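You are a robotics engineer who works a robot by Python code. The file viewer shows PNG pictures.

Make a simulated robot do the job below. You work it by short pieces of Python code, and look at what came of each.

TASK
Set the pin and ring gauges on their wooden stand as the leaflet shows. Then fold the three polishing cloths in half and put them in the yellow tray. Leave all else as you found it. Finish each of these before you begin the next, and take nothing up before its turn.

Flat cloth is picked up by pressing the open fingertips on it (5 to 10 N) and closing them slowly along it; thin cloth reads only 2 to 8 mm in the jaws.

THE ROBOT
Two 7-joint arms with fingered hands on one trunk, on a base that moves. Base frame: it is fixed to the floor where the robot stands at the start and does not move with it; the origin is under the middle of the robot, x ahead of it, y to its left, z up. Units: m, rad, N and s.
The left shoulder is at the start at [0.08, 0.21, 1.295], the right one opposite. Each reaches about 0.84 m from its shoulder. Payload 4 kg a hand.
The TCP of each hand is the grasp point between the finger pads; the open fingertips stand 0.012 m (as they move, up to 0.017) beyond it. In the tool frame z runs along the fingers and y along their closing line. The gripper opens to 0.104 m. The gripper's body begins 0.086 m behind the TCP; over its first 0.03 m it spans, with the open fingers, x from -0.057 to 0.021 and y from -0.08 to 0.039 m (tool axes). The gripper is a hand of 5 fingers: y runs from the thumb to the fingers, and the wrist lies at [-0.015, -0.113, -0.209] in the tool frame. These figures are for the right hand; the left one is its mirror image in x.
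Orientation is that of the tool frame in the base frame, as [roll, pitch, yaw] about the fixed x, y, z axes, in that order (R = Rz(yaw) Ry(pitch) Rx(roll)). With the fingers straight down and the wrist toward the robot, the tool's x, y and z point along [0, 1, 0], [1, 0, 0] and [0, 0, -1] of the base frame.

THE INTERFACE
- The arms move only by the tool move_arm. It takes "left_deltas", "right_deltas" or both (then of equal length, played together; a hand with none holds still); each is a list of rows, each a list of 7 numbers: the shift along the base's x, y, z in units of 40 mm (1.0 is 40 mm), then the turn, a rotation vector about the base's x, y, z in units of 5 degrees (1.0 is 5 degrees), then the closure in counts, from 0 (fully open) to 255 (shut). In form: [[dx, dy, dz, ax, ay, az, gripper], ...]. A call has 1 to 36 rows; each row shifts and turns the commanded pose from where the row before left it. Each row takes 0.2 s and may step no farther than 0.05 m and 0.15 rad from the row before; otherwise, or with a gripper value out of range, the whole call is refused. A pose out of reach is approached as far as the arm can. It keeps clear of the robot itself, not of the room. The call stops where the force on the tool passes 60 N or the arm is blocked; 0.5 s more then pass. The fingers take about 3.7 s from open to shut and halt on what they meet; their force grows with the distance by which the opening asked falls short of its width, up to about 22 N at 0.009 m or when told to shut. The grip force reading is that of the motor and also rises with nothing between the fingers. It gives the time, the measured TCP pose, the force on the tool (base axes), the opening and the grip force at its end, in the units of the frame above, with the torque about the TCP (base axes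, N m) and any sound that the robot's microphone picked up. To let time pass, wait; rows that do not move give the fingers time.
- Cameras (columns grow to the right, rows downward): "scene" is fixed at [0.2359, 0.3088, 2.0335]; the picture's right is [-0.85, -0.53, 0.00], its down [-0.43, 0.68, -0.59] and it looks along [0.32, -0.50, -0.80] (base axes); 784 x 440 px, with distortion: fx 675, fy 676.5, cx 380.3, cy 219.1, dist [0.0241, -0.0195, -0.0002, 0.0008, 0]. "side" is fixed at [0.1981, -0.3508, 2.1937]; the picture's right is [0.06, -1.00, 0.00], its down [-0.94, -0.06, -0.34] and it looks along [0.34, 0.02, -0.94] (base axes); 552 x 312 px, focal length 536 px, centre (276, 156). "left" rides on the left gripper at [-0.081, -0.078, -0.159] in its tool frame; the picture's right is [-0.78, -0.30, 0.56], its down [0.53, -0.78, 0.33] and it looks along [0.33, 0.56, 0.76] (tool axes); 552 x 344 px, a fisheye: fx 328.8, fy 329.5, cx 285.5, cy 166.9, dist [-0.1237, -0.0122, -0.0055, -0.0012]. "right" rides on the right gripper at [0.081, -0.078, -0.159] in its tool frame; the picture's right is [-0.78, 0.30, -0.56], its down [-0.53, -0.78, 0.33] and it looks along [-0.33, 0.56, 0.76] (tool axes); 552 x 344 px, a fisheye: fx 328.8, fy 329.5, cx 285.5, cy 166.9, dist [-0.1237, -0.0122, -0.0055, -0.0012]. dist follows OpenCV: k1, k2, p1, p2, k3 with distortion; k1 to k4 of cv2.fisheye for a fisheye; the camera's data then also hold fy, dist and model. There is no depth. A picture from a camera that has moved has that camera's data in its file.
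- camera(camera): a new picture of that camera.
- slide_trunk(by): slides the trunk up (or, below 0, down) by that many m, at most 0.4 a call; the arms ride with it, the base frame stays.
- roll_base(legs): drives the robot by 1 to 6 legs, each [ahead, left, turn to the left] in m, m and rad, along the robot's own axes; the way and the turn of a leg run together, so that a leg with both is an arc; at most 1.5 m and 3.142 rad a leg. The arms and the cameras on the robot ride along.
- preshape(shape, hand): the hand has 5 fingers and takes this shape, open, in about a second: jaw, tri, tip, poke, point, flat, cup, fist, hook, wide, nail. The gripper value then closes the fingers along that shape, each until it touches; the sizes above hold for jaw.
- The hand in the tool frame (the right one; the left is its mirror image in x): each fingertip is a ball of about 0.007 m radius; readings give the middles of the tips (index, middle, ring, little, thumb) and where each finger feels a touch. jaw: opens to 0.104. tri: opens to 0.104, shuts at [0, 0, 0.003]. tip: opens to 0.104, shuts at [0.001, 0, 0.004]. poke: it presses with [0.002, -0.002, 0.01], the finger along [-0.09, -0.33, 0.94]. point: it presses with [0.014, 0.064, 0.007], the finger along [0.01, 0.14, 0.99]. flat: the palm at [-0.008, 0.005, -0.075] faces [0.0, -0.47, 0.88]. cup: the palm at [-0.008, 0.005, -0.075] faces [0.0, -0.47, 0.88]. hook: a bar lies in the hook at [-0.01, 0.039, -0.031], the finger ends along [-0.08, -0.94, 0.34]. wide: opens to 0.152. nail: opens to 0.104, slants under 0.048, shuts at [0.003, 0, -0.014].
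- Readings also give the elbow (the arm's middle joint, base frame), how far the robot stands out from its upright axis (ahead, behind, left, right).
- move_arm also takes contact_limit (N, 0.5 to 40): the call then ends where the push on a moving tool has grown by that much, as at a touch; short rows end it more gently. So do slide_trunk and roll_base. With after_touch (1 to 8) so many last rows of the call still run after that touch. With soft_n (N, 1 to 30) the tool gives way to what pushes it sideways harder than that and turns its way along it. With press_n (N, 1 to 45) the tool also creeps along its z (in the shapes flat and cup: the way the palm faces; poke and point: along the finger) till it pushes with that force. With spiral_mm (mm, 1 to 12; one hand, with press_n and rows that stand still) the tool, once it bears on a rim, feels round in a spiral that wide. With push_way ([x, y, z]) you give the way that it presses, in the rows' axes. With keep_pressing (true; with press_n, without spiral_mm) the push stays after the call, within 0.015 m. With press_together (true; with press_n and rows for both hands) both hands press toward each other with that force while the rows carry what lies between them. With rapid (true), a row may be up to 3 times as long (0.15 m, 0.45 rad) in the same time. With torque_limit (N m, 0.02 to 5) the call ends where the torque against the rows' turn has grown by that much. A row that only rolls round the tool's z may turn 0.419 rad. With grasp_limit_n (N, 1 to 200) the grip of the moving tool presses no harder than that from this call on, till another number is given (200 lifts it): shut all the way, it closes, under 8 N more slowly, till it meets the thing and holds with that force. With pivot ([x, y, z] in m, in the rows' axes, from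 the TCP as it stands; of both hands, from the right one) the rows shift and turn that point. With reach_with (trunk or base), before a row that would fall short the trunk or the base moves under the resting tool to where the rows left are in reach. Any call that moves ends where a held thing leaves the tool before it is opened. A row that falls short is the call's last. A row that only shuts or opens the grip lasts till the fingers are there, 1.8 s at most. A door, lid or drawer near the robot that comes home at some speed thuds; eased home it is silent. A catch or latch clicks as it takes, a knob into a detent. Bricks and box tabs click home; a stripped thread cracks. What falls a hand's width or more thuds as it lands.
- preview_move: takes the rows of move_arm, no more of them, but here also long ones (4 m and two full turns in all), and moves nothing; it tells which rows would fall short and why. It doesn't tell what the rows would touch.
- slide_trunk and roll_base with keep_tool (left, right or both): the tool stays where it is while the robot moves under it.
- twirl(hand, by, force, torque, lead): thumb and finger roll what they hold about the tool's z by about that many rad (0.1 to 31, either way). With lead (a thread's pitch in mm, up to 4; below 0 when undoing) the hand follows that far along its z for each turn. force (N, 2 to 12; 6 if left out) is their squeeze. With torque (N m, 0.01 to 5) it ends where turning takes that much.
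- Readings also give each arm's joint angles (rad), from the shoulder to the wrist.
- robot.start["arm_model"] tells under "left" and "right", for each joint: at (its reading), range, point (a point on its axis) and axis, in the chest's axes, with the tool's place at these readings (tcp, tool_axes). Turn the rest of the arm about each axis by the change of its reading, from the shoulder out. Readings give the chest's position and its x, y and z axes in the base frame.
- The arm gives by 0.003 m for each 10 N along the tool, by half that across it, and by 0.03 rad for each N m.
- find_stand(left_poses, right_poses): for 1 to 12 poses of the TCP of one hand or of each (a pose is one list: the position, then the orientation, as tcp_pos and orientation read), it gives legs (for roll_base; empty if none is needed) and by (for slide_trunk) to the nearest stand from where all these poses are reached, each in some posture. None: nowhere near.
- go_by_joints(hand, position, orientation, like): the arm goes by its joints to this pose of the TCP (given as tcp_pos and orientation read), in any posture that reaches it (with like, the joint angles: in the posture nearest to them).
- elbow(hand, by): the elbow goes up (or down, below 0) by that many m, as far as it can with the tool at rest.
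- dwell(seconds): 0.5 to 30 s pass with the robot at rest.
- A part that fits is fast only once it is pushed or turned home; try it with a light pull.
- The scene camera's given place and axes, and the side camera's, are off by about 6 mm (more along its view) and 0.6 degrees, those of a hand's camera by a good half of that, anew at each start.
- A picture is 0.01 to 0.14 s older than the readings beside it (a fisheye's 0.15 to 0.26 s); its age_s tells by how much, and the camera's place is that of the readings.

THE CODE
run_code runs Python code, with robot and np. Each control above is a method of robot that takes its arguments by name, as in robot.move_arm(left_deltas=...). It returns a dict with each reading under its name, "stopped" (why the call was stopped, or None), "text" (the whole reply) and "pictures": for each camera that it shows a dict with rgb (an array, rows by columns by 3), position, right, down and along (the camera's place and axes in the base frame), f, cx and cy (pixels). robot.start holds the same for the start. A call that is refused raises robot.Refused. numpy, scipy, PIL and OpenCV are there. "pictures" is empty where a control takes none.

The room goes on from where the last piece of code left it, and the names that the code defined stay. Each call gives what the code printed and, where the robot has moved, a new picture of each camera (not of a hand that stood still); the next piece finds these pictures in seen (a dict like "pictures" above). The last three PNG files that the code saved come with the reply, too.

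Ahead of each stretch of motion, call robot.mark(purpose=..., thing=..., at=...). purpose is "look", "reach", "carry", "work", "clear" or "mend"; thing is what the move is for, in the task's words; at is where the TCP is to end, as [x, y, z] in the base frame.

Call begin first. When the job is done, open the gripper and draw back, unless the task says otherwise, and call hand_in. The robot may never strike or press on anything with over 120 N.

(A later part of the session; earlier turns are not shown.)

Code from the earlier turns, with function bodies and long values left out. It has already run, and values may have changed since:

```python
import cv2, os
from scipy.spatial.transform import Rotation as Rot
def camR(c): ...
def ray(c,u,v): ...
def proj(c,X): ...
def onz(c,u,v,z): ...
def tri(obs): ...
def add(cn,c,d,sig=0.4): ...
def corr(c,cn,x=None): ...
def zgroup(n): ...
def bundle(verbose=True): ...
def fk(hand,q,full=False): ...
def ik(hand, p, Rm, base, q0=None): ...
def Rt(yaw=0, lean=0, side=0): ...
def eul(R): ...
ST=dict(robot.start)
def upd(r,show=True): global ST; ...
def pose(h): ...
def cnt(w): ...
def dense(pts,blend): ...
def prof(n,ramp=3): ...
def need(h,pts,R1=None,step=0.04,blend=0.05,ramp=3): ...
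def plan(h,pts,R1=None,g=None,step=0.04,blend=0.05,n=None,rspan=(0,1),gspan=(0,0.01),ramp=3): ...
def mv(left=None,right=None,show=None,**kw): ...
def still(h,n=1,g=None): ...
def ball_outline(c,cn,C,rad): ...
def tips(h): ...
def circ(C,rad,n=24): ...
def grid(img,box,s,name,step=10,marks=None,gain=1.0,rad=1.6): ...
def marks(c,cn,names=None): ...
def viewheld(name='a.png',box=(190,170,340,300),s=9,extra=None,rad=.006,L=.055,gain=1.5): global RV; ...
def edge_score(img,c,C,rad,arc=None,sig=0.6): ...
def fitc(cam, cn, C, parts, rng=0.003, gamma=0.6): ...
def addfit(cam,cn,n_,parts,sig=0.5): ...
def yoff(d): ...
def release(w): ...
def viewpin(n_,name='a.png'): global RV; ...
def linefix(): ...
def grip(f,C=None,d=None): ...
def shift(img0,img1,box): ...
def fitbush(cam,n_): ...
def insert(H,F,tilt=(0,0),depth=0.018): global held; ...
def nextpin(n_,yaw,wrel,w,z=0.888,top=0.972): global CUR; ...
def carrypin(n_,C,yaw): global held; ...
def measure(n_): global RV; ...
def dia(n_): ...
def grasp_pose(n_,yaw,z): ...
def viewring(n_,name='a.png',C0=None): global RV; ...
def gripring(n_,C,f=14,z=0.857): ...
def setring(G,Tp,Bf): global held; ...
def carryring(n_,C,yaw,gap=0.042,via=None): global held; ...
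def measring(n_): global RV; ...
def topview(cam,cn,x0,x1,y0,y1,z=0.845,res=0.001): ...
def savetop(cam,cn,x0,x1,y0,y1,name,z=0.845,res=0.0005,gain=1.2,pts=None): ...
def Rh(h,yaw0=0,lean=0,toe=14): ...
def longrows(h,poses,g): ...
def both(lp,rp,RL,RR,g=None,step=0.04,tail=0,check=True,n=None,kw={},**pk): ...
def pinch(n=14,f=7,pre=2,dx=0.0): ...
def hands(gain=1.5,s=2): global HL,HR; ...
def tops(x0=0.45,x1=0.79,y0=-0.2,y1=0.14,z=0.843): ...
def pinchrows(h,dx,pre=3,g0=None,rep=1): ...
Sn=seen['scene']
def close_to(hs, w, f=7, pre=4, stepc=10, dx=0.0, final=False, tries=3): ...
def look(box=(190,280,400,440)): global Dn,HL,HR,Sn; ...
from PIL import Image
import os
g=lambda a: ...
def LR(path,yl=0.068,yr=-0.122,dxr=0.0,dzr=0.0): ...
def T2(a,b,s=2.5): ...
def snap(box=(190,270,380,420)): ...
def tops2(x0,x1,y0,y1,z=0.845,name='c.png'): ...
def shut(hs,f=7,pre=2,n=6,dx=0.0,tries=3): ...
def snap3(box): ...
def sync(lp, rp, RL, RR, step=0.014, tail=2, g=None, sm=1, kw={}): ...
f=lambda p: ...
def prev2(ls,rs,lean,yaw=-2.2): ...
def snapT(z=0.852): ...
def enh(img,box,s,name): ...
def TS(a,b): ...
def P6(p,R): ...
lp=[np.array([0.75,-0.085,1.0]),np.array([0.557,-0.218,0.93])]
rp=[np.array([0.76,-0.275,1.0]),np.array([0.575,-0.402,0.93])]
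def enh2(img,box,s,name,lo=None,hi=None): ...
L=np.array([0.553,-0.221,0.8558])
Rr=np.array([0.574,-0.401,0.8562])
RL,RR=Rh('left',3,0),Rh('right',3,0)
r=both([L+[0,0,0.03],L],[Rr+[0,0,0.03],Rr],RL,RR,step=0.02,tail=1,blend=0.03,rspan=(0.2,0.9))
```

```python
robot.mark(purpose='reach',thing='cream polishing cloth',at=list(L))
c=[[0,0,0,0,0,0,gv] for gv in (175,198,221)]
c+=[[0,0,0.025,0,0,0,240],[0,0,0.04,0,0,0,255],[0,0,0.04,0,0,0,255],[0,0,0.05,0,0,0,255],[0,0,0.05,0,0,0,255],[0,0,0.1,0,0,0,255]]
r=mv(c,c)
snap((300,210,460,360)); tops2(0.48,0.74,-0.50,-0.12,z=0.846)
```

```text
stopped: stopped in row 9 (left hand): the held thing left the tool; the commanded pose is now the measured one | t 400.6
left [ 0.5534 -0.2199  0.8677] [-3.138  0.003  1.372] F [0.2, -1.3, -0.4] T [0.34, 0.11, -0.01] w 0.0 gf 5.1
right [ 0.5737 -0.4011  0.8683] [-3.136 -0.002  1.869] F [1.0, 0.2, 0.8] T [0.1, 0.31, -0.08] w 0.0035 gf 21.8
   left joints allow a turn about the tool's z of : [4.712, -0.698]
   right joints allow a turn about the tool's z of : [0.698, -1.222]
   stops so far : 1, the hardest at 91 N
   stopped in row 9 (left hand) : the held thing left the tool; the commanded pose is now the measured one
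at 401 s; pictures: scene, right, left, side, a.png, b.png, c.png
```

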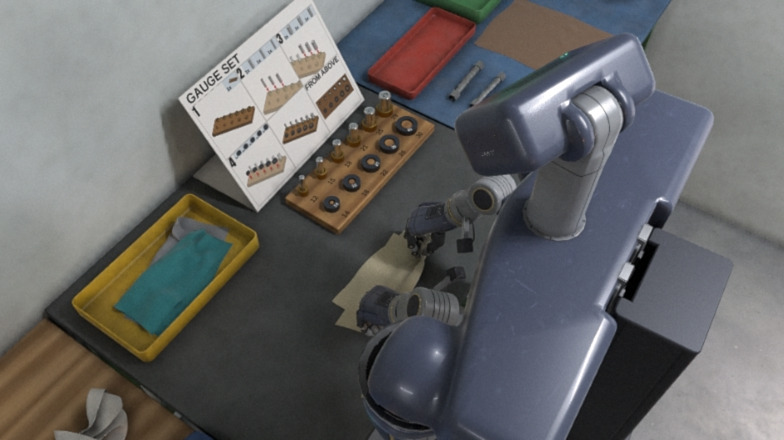

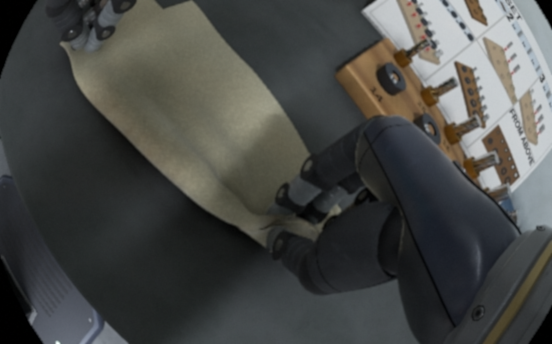

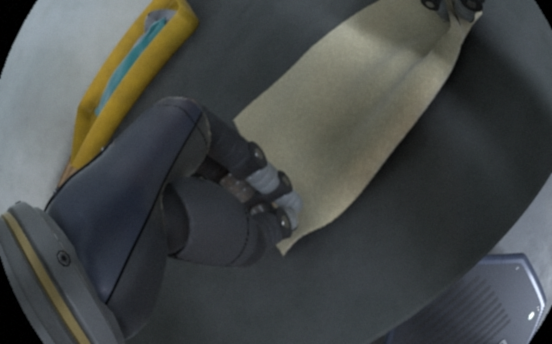

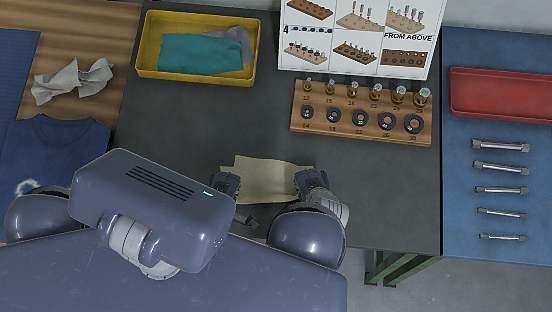

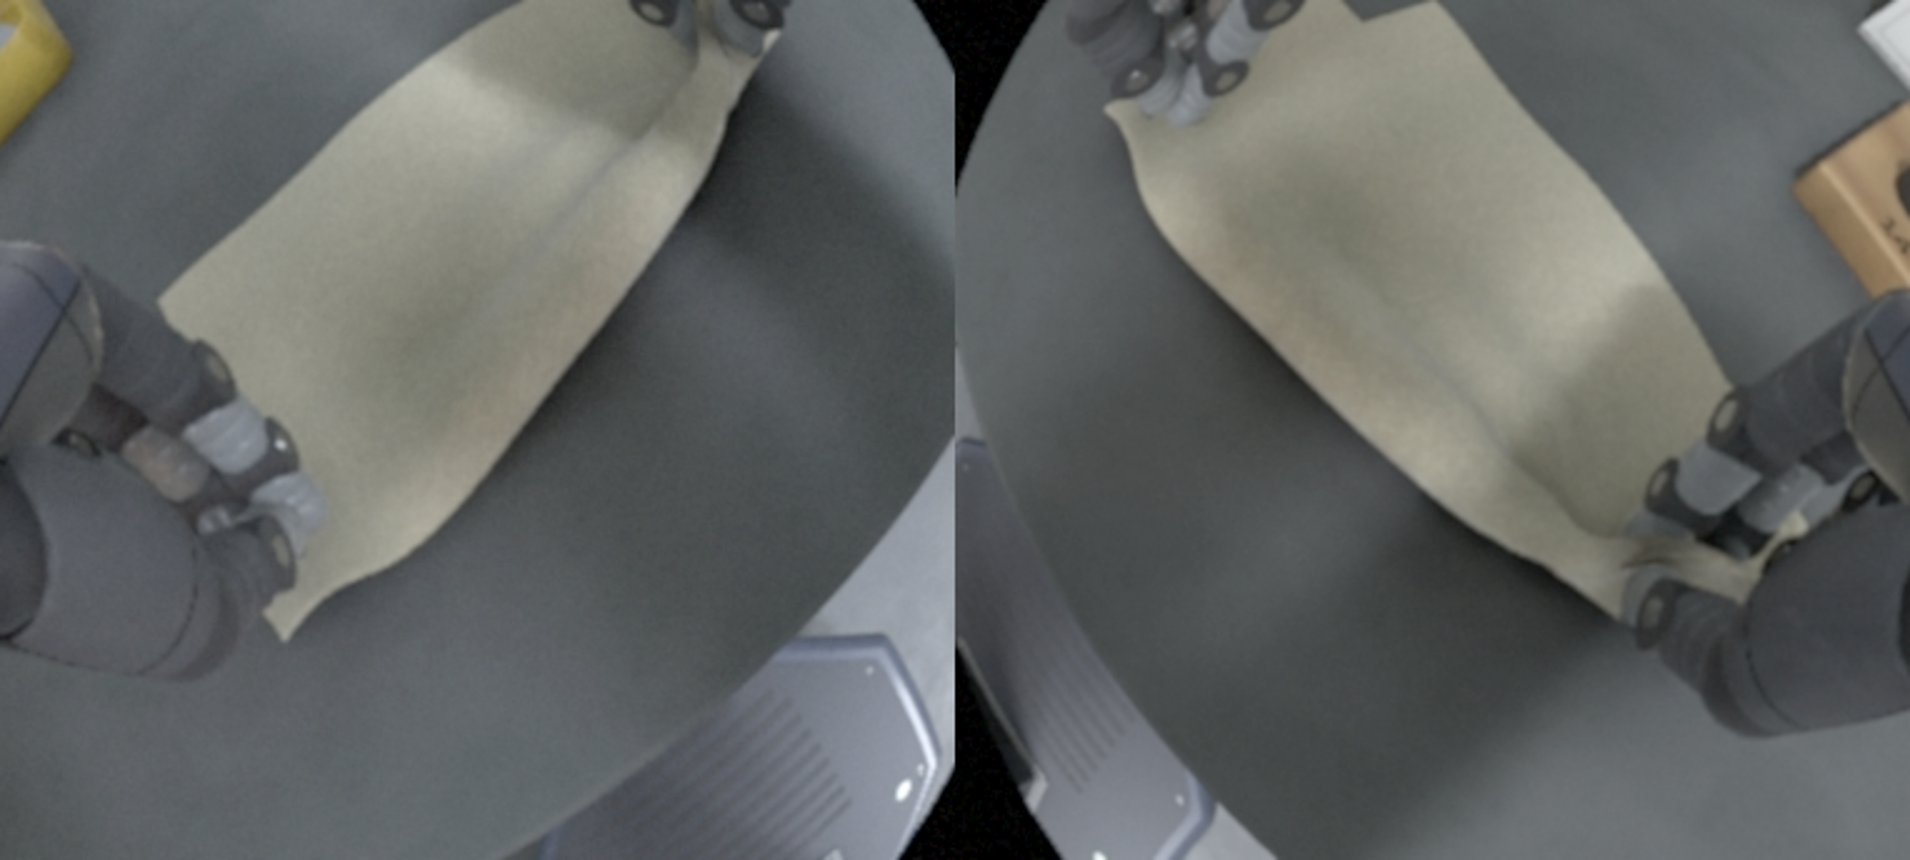

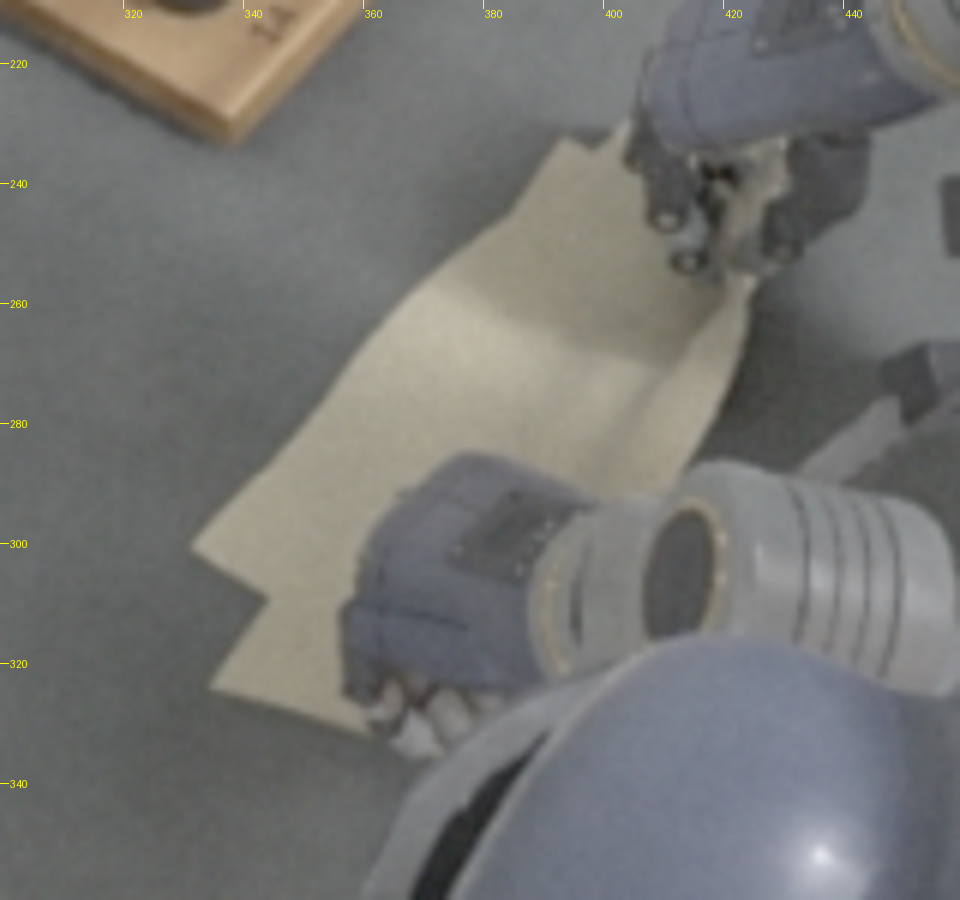

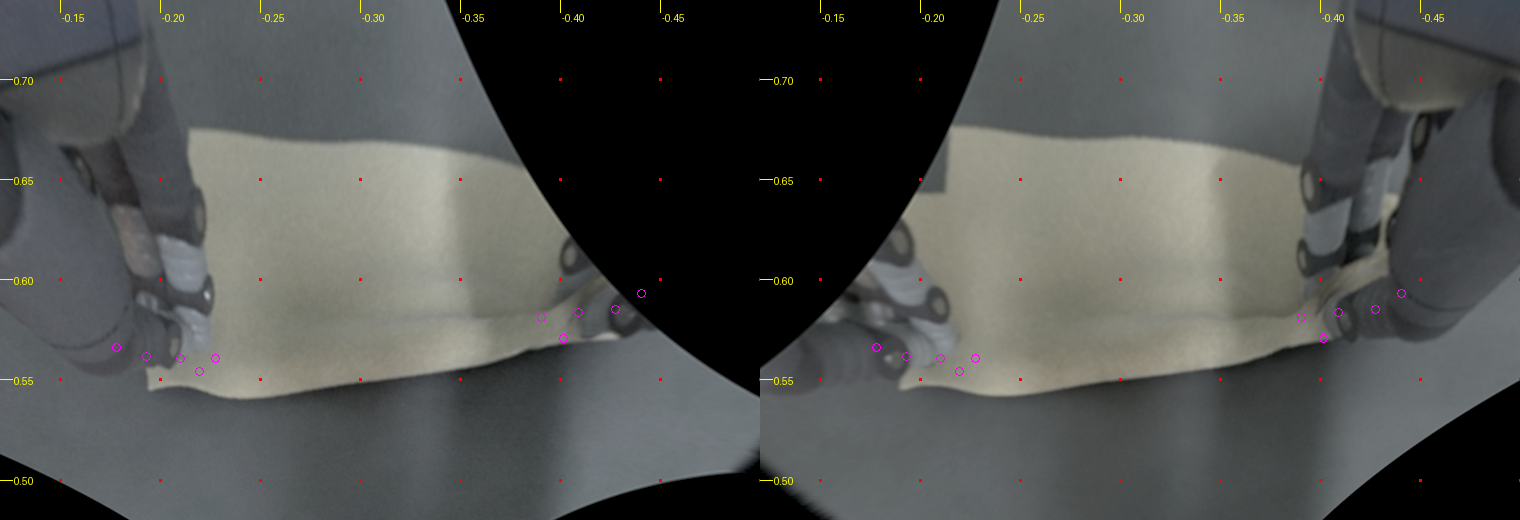

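```python
p,_=pose('left')
robot.mark(purpose='mend',thing='cream polishing cloth',at=[0.556,-0.221,0.853])
d=(np.array([0.556,-0.221,0.855])-p)/0.04
rows=[[0,0,0.02,0,0,0,147]]*6+[[d[0]/2,d[1]/2,-0.06,0,0,0,147]]*2+[[0,0,d[2]/2,0,0,0,147]]*2
mv(left=rows)
mv(left=still('left',4),press_n=6)
print(np.round(tips('left'),4))
snap((300,210,460,360)); tops2(0.48,0.74,-0.50,-0.12,z=0.846)
```

```text
stopped: None | t 404.0
left [ 0.5559 -0.2204  0.8544] [-3.136  0.003  1.372] F [0.4, -0.7, 0.8] T [0.11, 0.12, 0.13] w 0.0433 gf 0.1
   left joints allow a turn about the tool's z of : [4.712, -0.873]
   stops so far : 1, the hardest at 91 N
stopped: None | t 405.1
left [ 0.5562 -0.2208  0.8523] [3.14  0.005 1.372] F [-0.1, -0.7, 4.9] T [0.21, -0.14, 0.15] w 0.0442 gf 0.1
   left_mean force : [0.37, -1.34, 3.18]
   right_mean force : [0.77, 0.11, 0.87]
   left joints allow a turn about the tool's z of : [4.538, -0.873]
   stops so far : 1, the hardest at 91 N
[[ 0.5835 -0.2322  0.8483]
 [ 0.5866 -0.2162  0.848 ]
 [ 0.5897 -0.1988  0.8524]
 [ 0.5953 -0.186   0.8655]
 [ 0.527  -0.215   0.8498]]
at 405 s; pictures: scene, left, side, a.png, b.png, c.png
```

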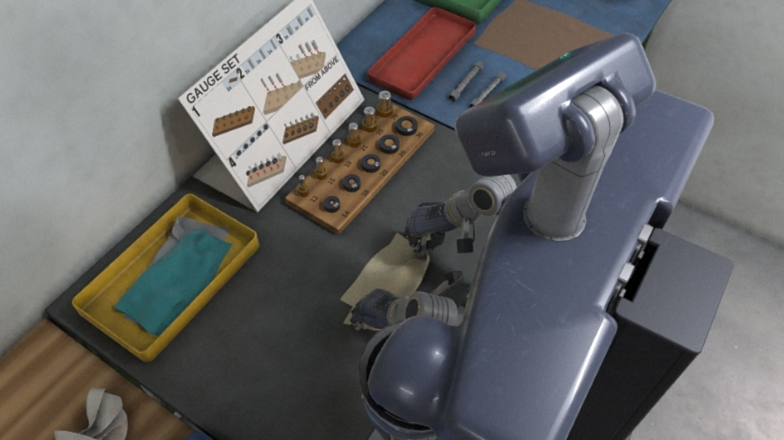

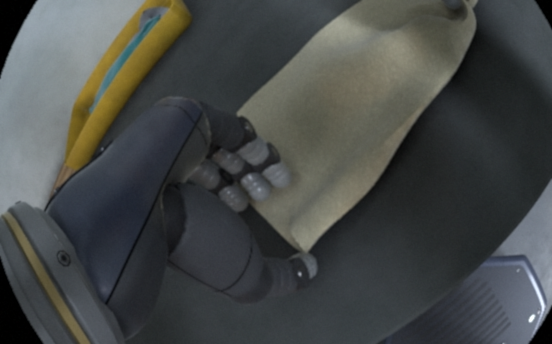

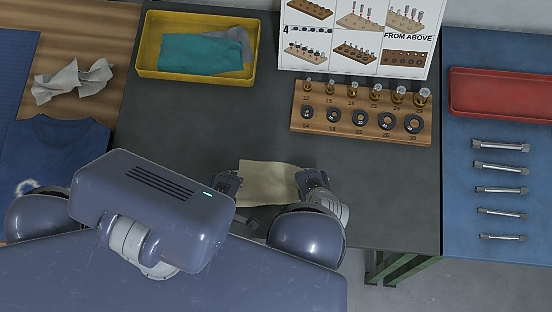

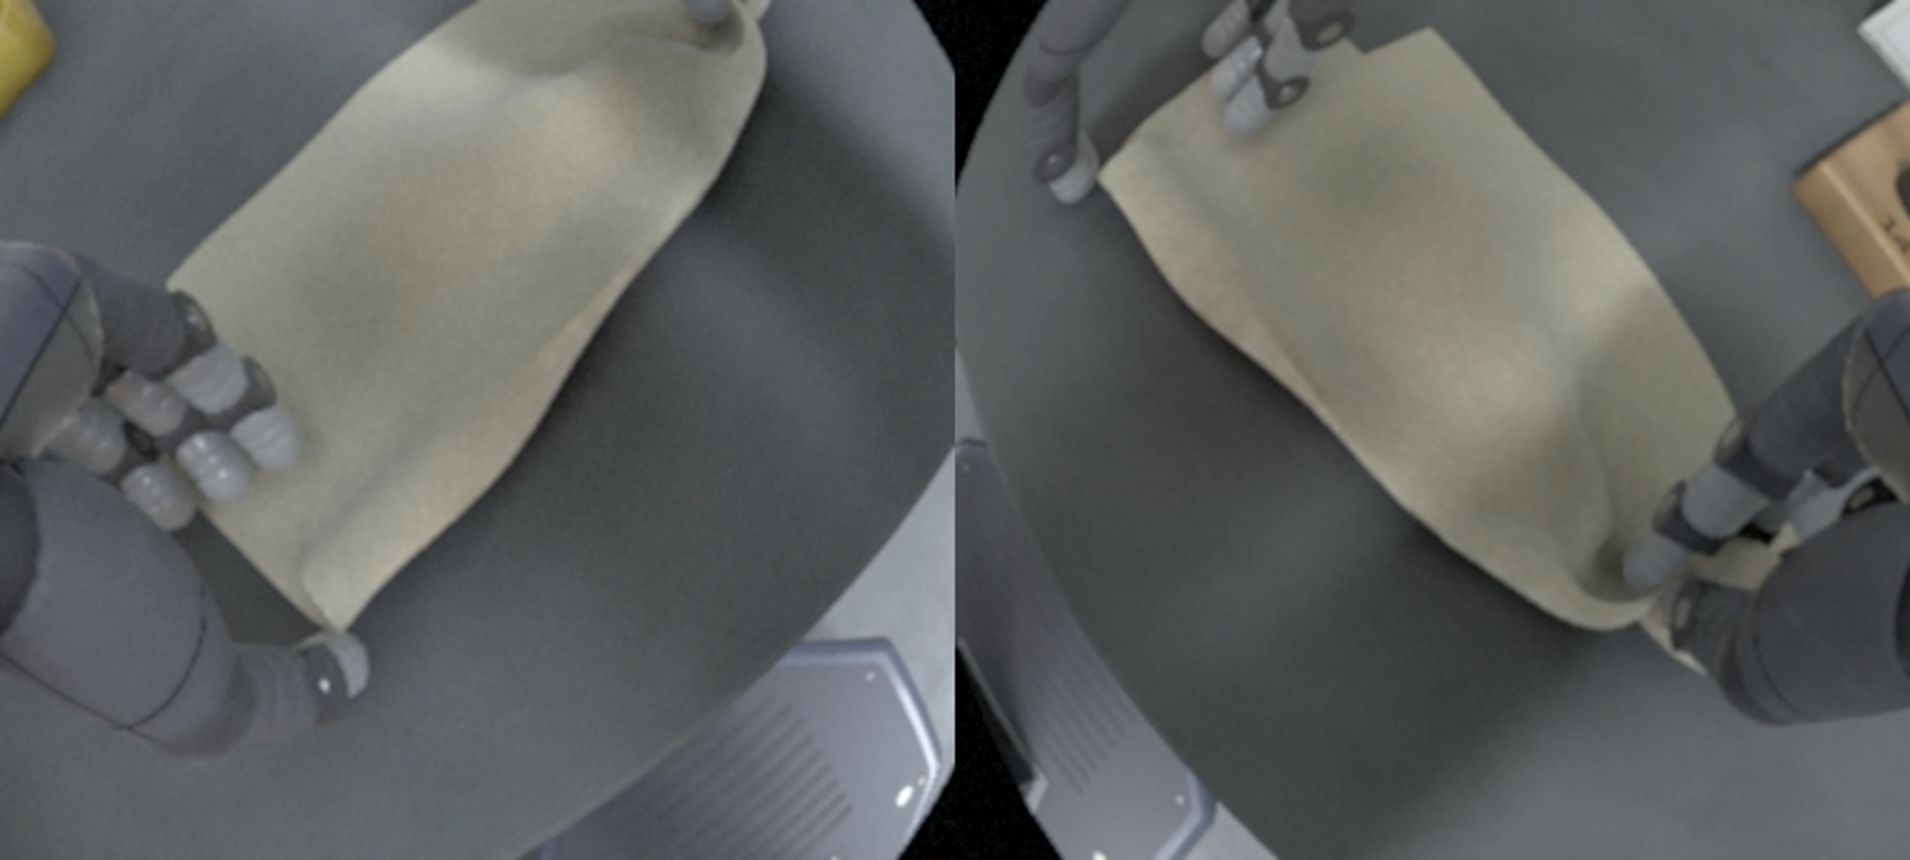

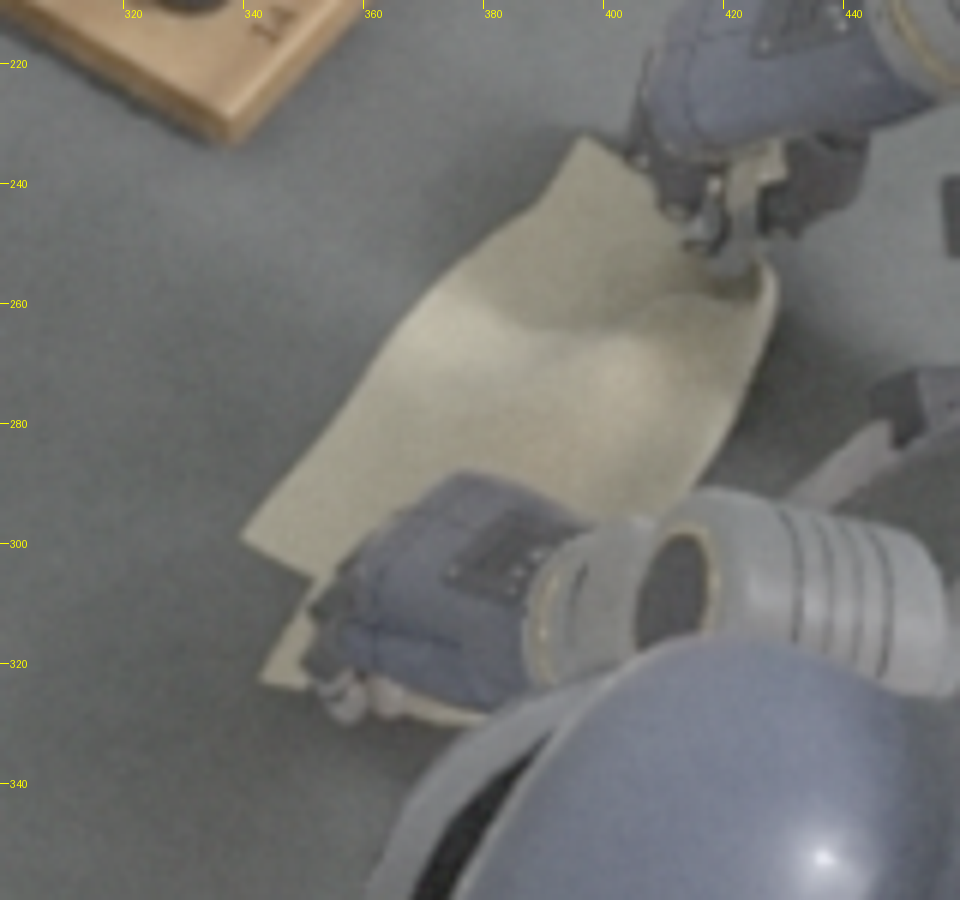

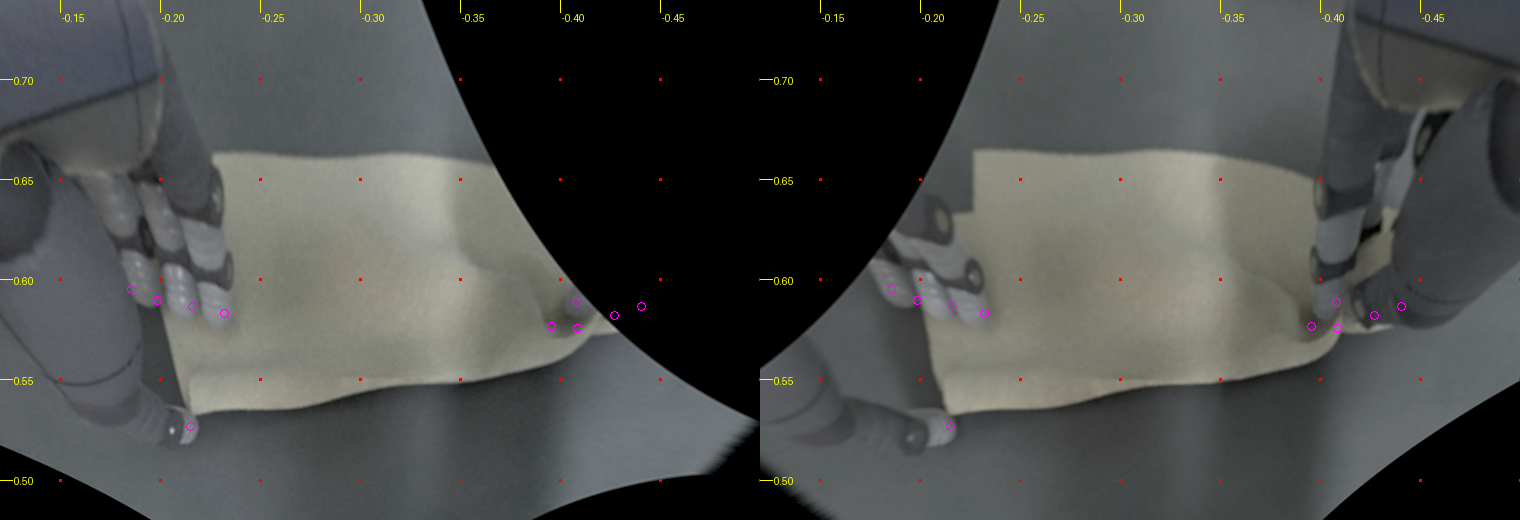

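```python
print(ST['right_gripper_width'],ST['right_grasp_force'],np.array(ST['right_fingertips']),ST['right_touch'],ST['right_wrist_force'])
print(ST['text'][:1500])
enh(HR['rgb'],(220,160,360,290),8,'a.png')
enh(Sn['rgb'],(385,220,455,280),14,'b.png')
os.remove('c.png')
```

```text
0.0 21.9 [[ 0.0038  0.0048  0.0041]
 [-0.0115  0.0125  0.0052]
 [-0.0277  0.001   0.0013]
 [-0.0418  0.0008 -0.0115]
 [-0.0081  0.0002 -0.0008]] [[0.0093, 0.0121, 0.0108], None, None, None, None] [0.8, -0.1, 0.9]
clock: 405.1
left_tcp_pos: [0.5562, -0.2208, 0.8523]
left_orientation: [3.14, 0.005, 1.372]
left_wrist_force: [-0.1, -0.7, 4.9]
left_mean force: [0.37, -1.34, 3.18]
left_wrist_torque: [0.21, -0.14, 0.15]
left_gripper_width: 0.0442
left_grasp_force: 0.1
left_shape: jaw
left_fingertips: [[-0.0058, 0.029, 0.0041], [0.0105, 0.0289, 0.0043], [0.0282, 0.0285, -0.0002], [0.0418, 0.0315, -0.0134], [-0.0001, -0.0298, 0.0025]]
left_joint angles: [-0.429, -0.195, -0.648, 1.888, -0.607, -1.3, 0.885]
left_elbow: [0.301, 0.071, 0.994]
right_tcp_pos: [0.5734, -0.401, 0.8681]
right_orientation: [-3.136, -0.002, 1.869]
right_wrist_force: [0.8, -0.1, 0.9]
right_mean force: [0.77, 0.11, 0.87]
right_wrist_torque: [0.15, 0.29, -0.06]
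right_gripper_width: 0.0
right_grasp_force: 21.9
right_shape: jaw
right_fingertips: [[0.0038, 0.0048, 0.0041], [-0.0115, 0.0125, 0.0052], [-0.0277, 0.001, 0.0013], [-0.0418, 0.0008, -0.0115], [-0.0081, 0.0002, -0.0008]]
right_joint angles: [-0.101, -0.604, 0.323, 2.183, 0.499, -1.037, -0.548]
right_elbow: [0.175, -0.402, 1.049]
left joints allow a turn about the tool's z of: [4.538, -0.873]
trunk travel left (down, up): [-0.66, 0.18]
robot x, y, heading: [0.2823, -0.1809, -0.006]
stands out: [0.35, 0.27, 0.32, 0.32]
chest position: [0.2818, -0.1807, 1.2849]
chest axes: [[1.0, -0.0049, -0.0003], [0.0049, 1.0, 0.0003], [0.0003, -0.0003, 1.0]]
stops so far: 1, the hardest at 91 N
at 405 s; pictures: a.png, b.png
```

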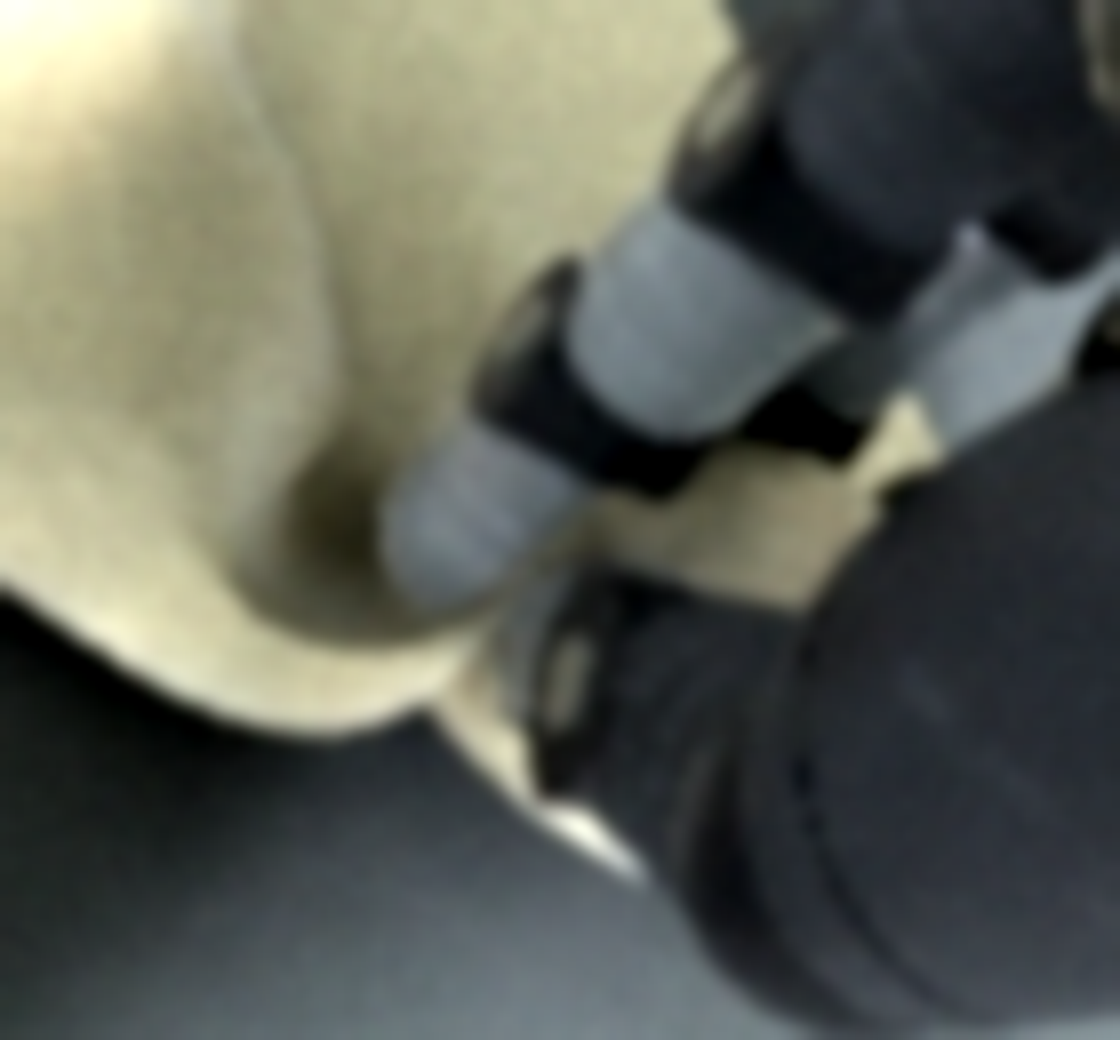

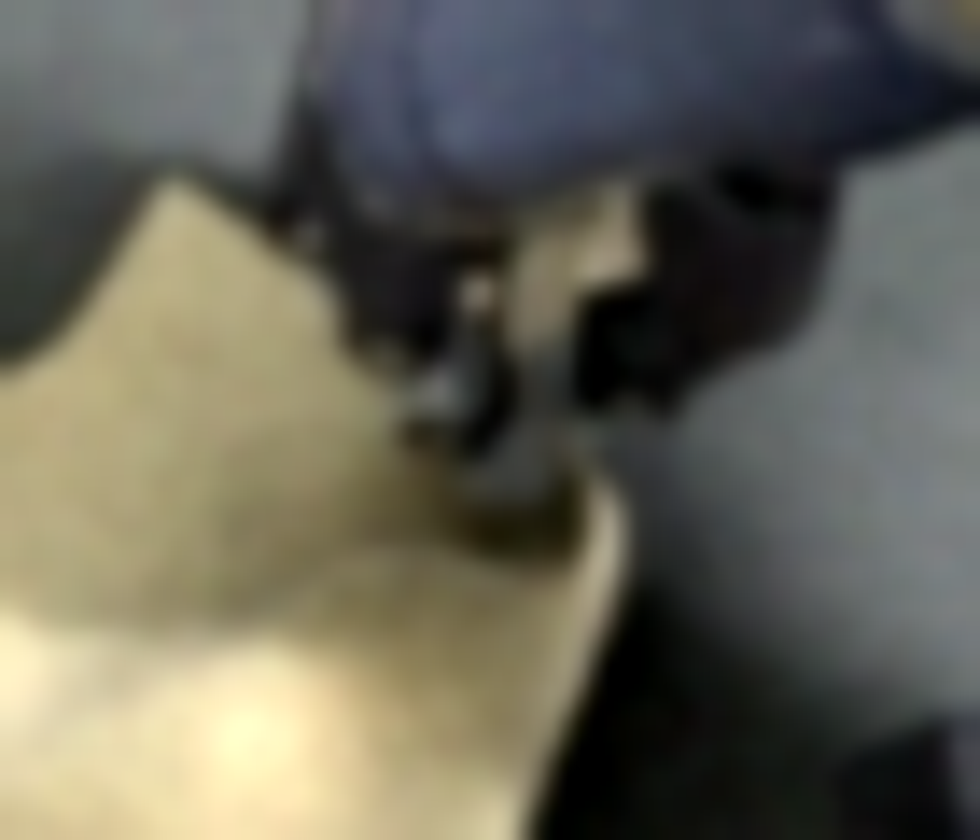

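```python
RL=Rot.from_euler('x',-3,degrees=True).as_matrix()@Rh('left',3,0,toe=22)
p,_=pose('left')
Lq=np.array([0.551,-0.241,0.8545])
robot.mark(purpose='mend',thing='cream polishing cloth',at=list(Lq))
rows=plan('left',[p+[0,0,0.016],Lq+[0,0,0.014],Lq],RL,n=8,blend=0.008,ramp=2,rspan=(0.15,0.7))
t=robot.preview_move(left_deltas=rows)['text']; print(t[:420])
if t.startswith('every row'):
    mv(left=rows)
    mv(left=still('left',4),press_n=7)
    print(np.round(tips('left'),4), ST['right_grasp_force'],ST['right_fingertips'])
    snap((300,210,460,360)); tops2(0.48,0.74,-0.50,-0.12,z=0.846)
```

```text
every row is in reach
left fingertips at the last pose, as now bent (base frame): [[0.576, -0.256, 0.849], [0.581, -0.24, 0.848], [0.587, -0.224, 0.851], [0.594, -0.211, 0.863], [0.522, -0.231, 0.849]]
stopped: None | t 407.0
left [ 0.5506 -0.2411  0.8527] [3.131 0.051 1.237] F [0.2, -0.5, 2.3] T [0.1, -0.04, -0.11] w 0.0438 gf 0.0
   left joints allow a turn about the tool's z of : [4.538, -1.047]
   stops so far : 1, the hardest at 91 N
stopped: None | t 408.3
left [ 0.5512 -0.2414  0.8521] [3.124 0.049 1.238] F [0.0, 0.7, 7.7] T [0.16, -0.23, -0.09] w 0.0439 gf 0.1
   left_mean force : [0.09, 0.31, 6.05]
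   left_touch : [None, None, None, None, [-0.0041, -0.0332, 0.0122]]
   right_mean force : [0.76, 0.09, 0.88]
   left joints allow a turn about the tool's z of : [4.538, -1.047]
   stops so far : 1, the hardest at 91 N
[[ 0.5767 -0.2565  0.8488]
 [ 0.5819 -0.241   0.8494]
 [ 0.5873 -0.2241  0.8514]
 [ 0.5946 -0.2115  0.864 ]
 [ 0.523  -0.2319  0.8491]] 21.6 [[0.0038, 0.0048, 0.0041], [-0.0115, 0.0125, 0.0052], [-0.0277, 0.001, 0.0013], [-0.0418, 0.0008, -0.0115], [-0.0081, 0.0002, -0.0008]]
at 408 s; pictures: scene, left, side, a.png, b.png, c.png
```

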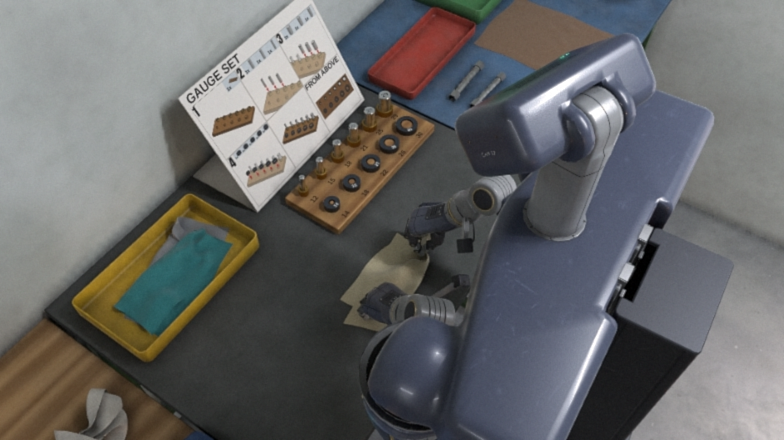

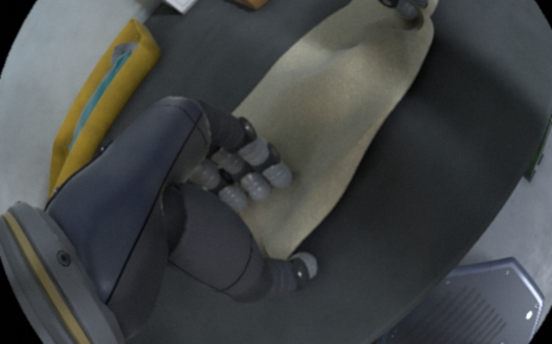

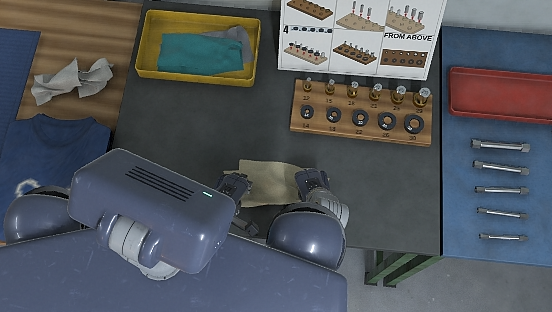

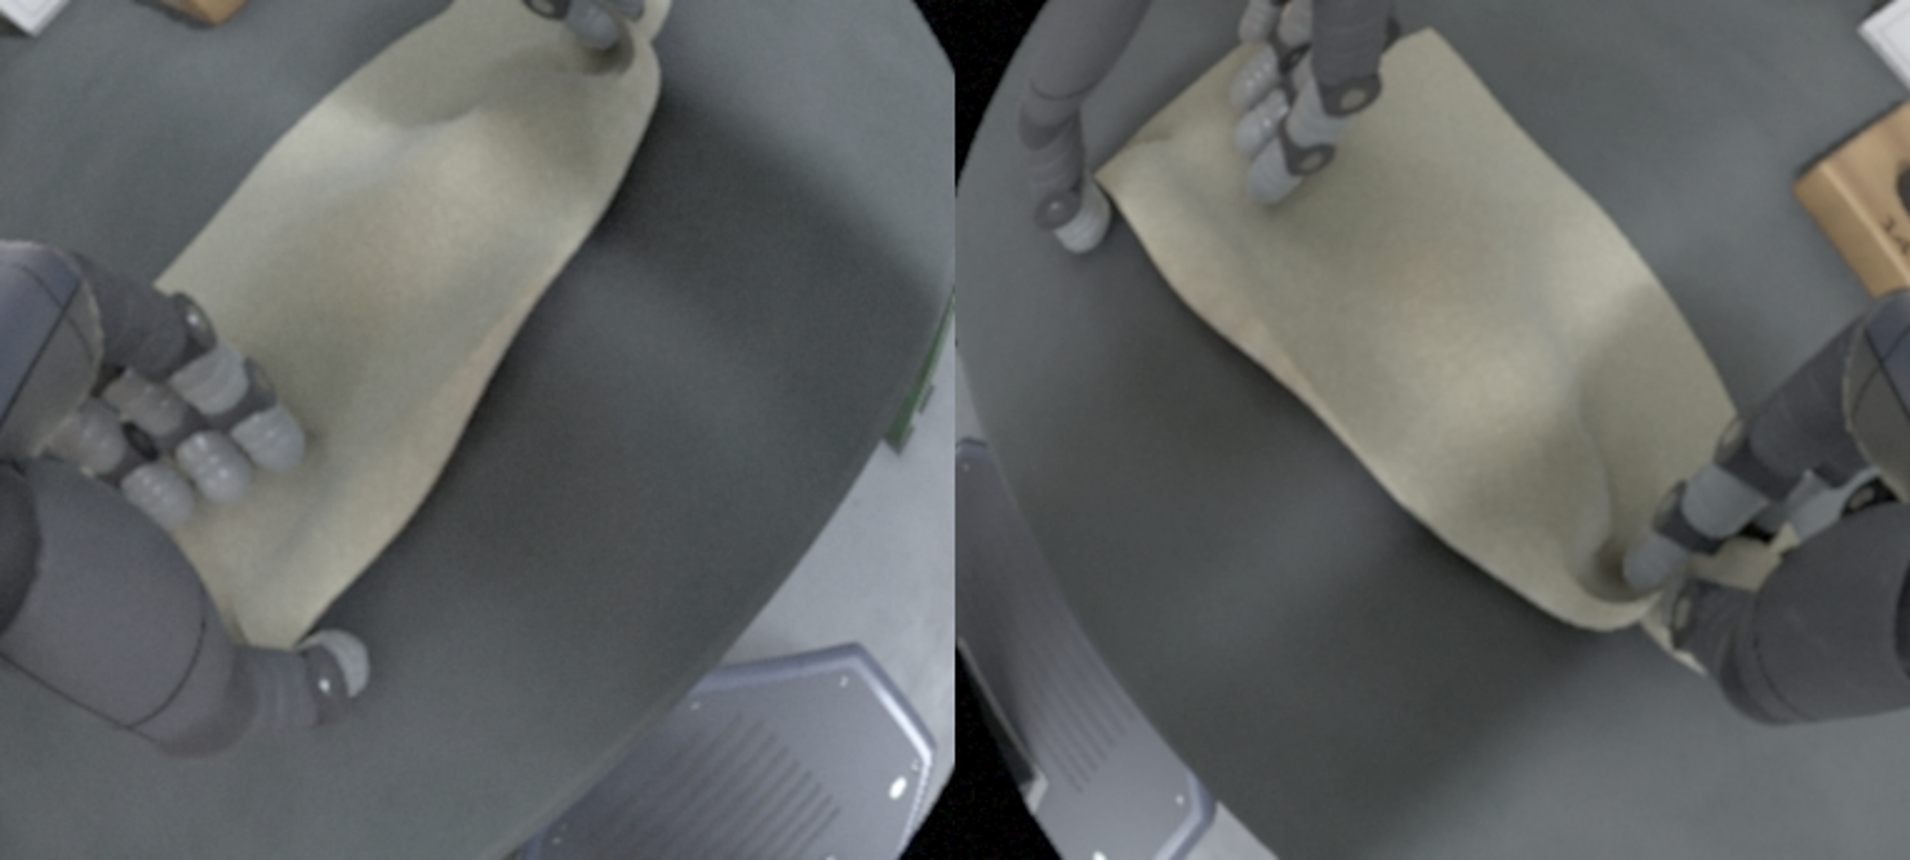

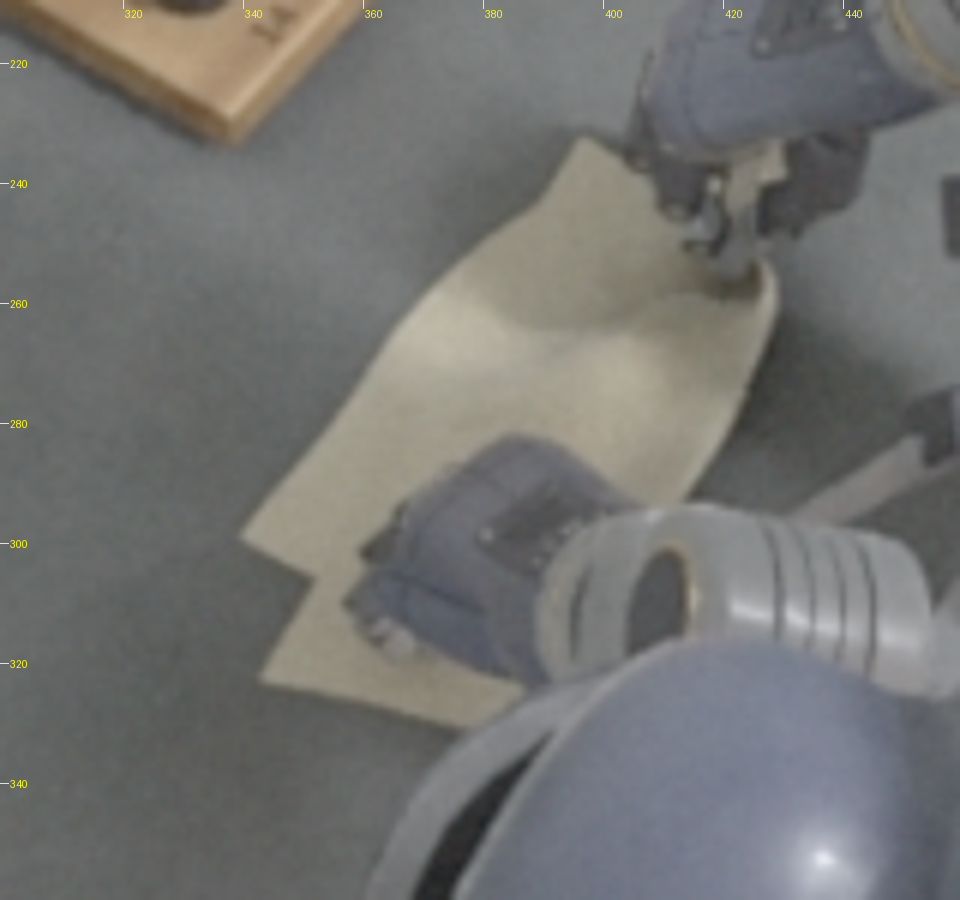

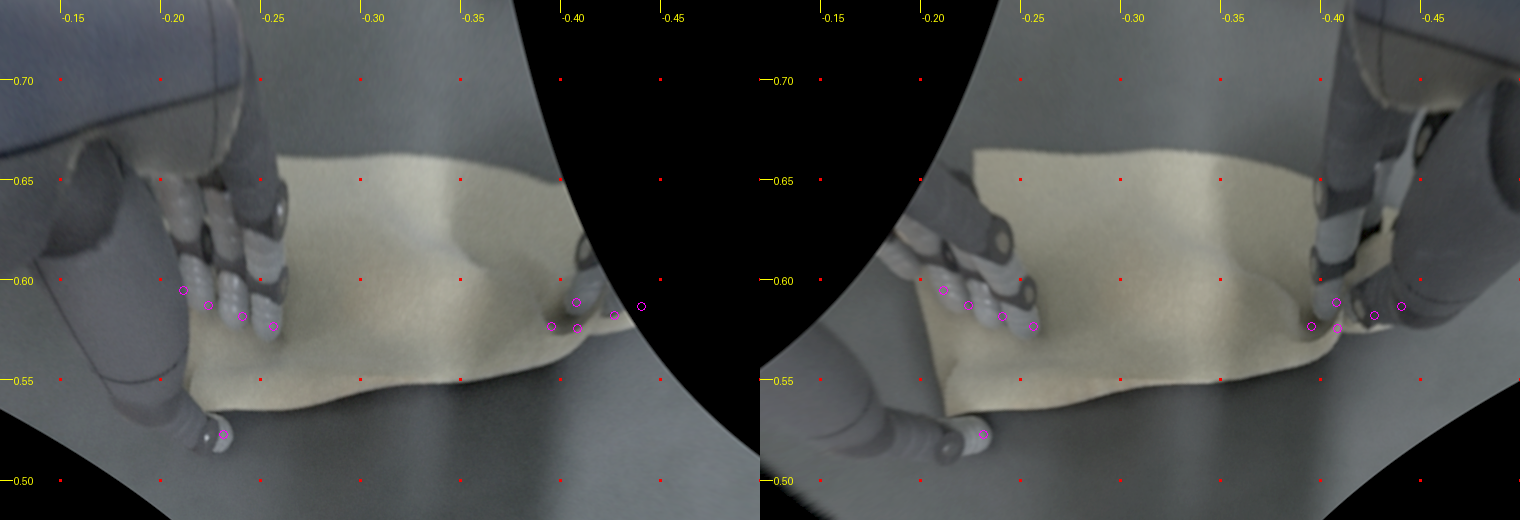

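```python
robot.mark(purpose='mend',thing='cream polishing cloth',at=[0.551,-0.241,0.866])
c=[[0,0,0,0,0,0,gv] for gv in (175,198,221)]
c+=[[0,0,0.015,0,0,0,240],[0,0,0.03,0,0,0,255],[0,0,0.04,0,0,0,255],[0,0,0.06,0,0,0,255],[0,0,0.08,0,0,0,255],[0,0,0.12,0,0,0,255]]
r=mv(left=c)
print(ST['left_fingertips'],ST['right_grasp_force'])
snap((300,210,460,360)); tops2(0.48,0.74,-0.50,-0.12,z=0.846)
```

```text
stopped: None | t 411.0
left [ 0.5506 -0.2413  0.8627] [3.133 0.051 1.239] F [0.2, -1.9, -0.9] T [0.19, -0.09, 0.0] w 0.0061 gf 21.9
   left joints allow a turn about the tool's z of : [4.538, -0.873]
   stops so far : 1, the hardest at 91 N
[[-0.008, 0.01, 0.0044], [0.0115, 0.0108, 0.0039], [0.0283, 0.0051, 0.0002], [0.0417, 0.0065, -0.0133], [-0.0037, -0.002, -0.0009]] 22.2
at 411 s; pictures: scene, left, side, a.png, b.png, c.png
```

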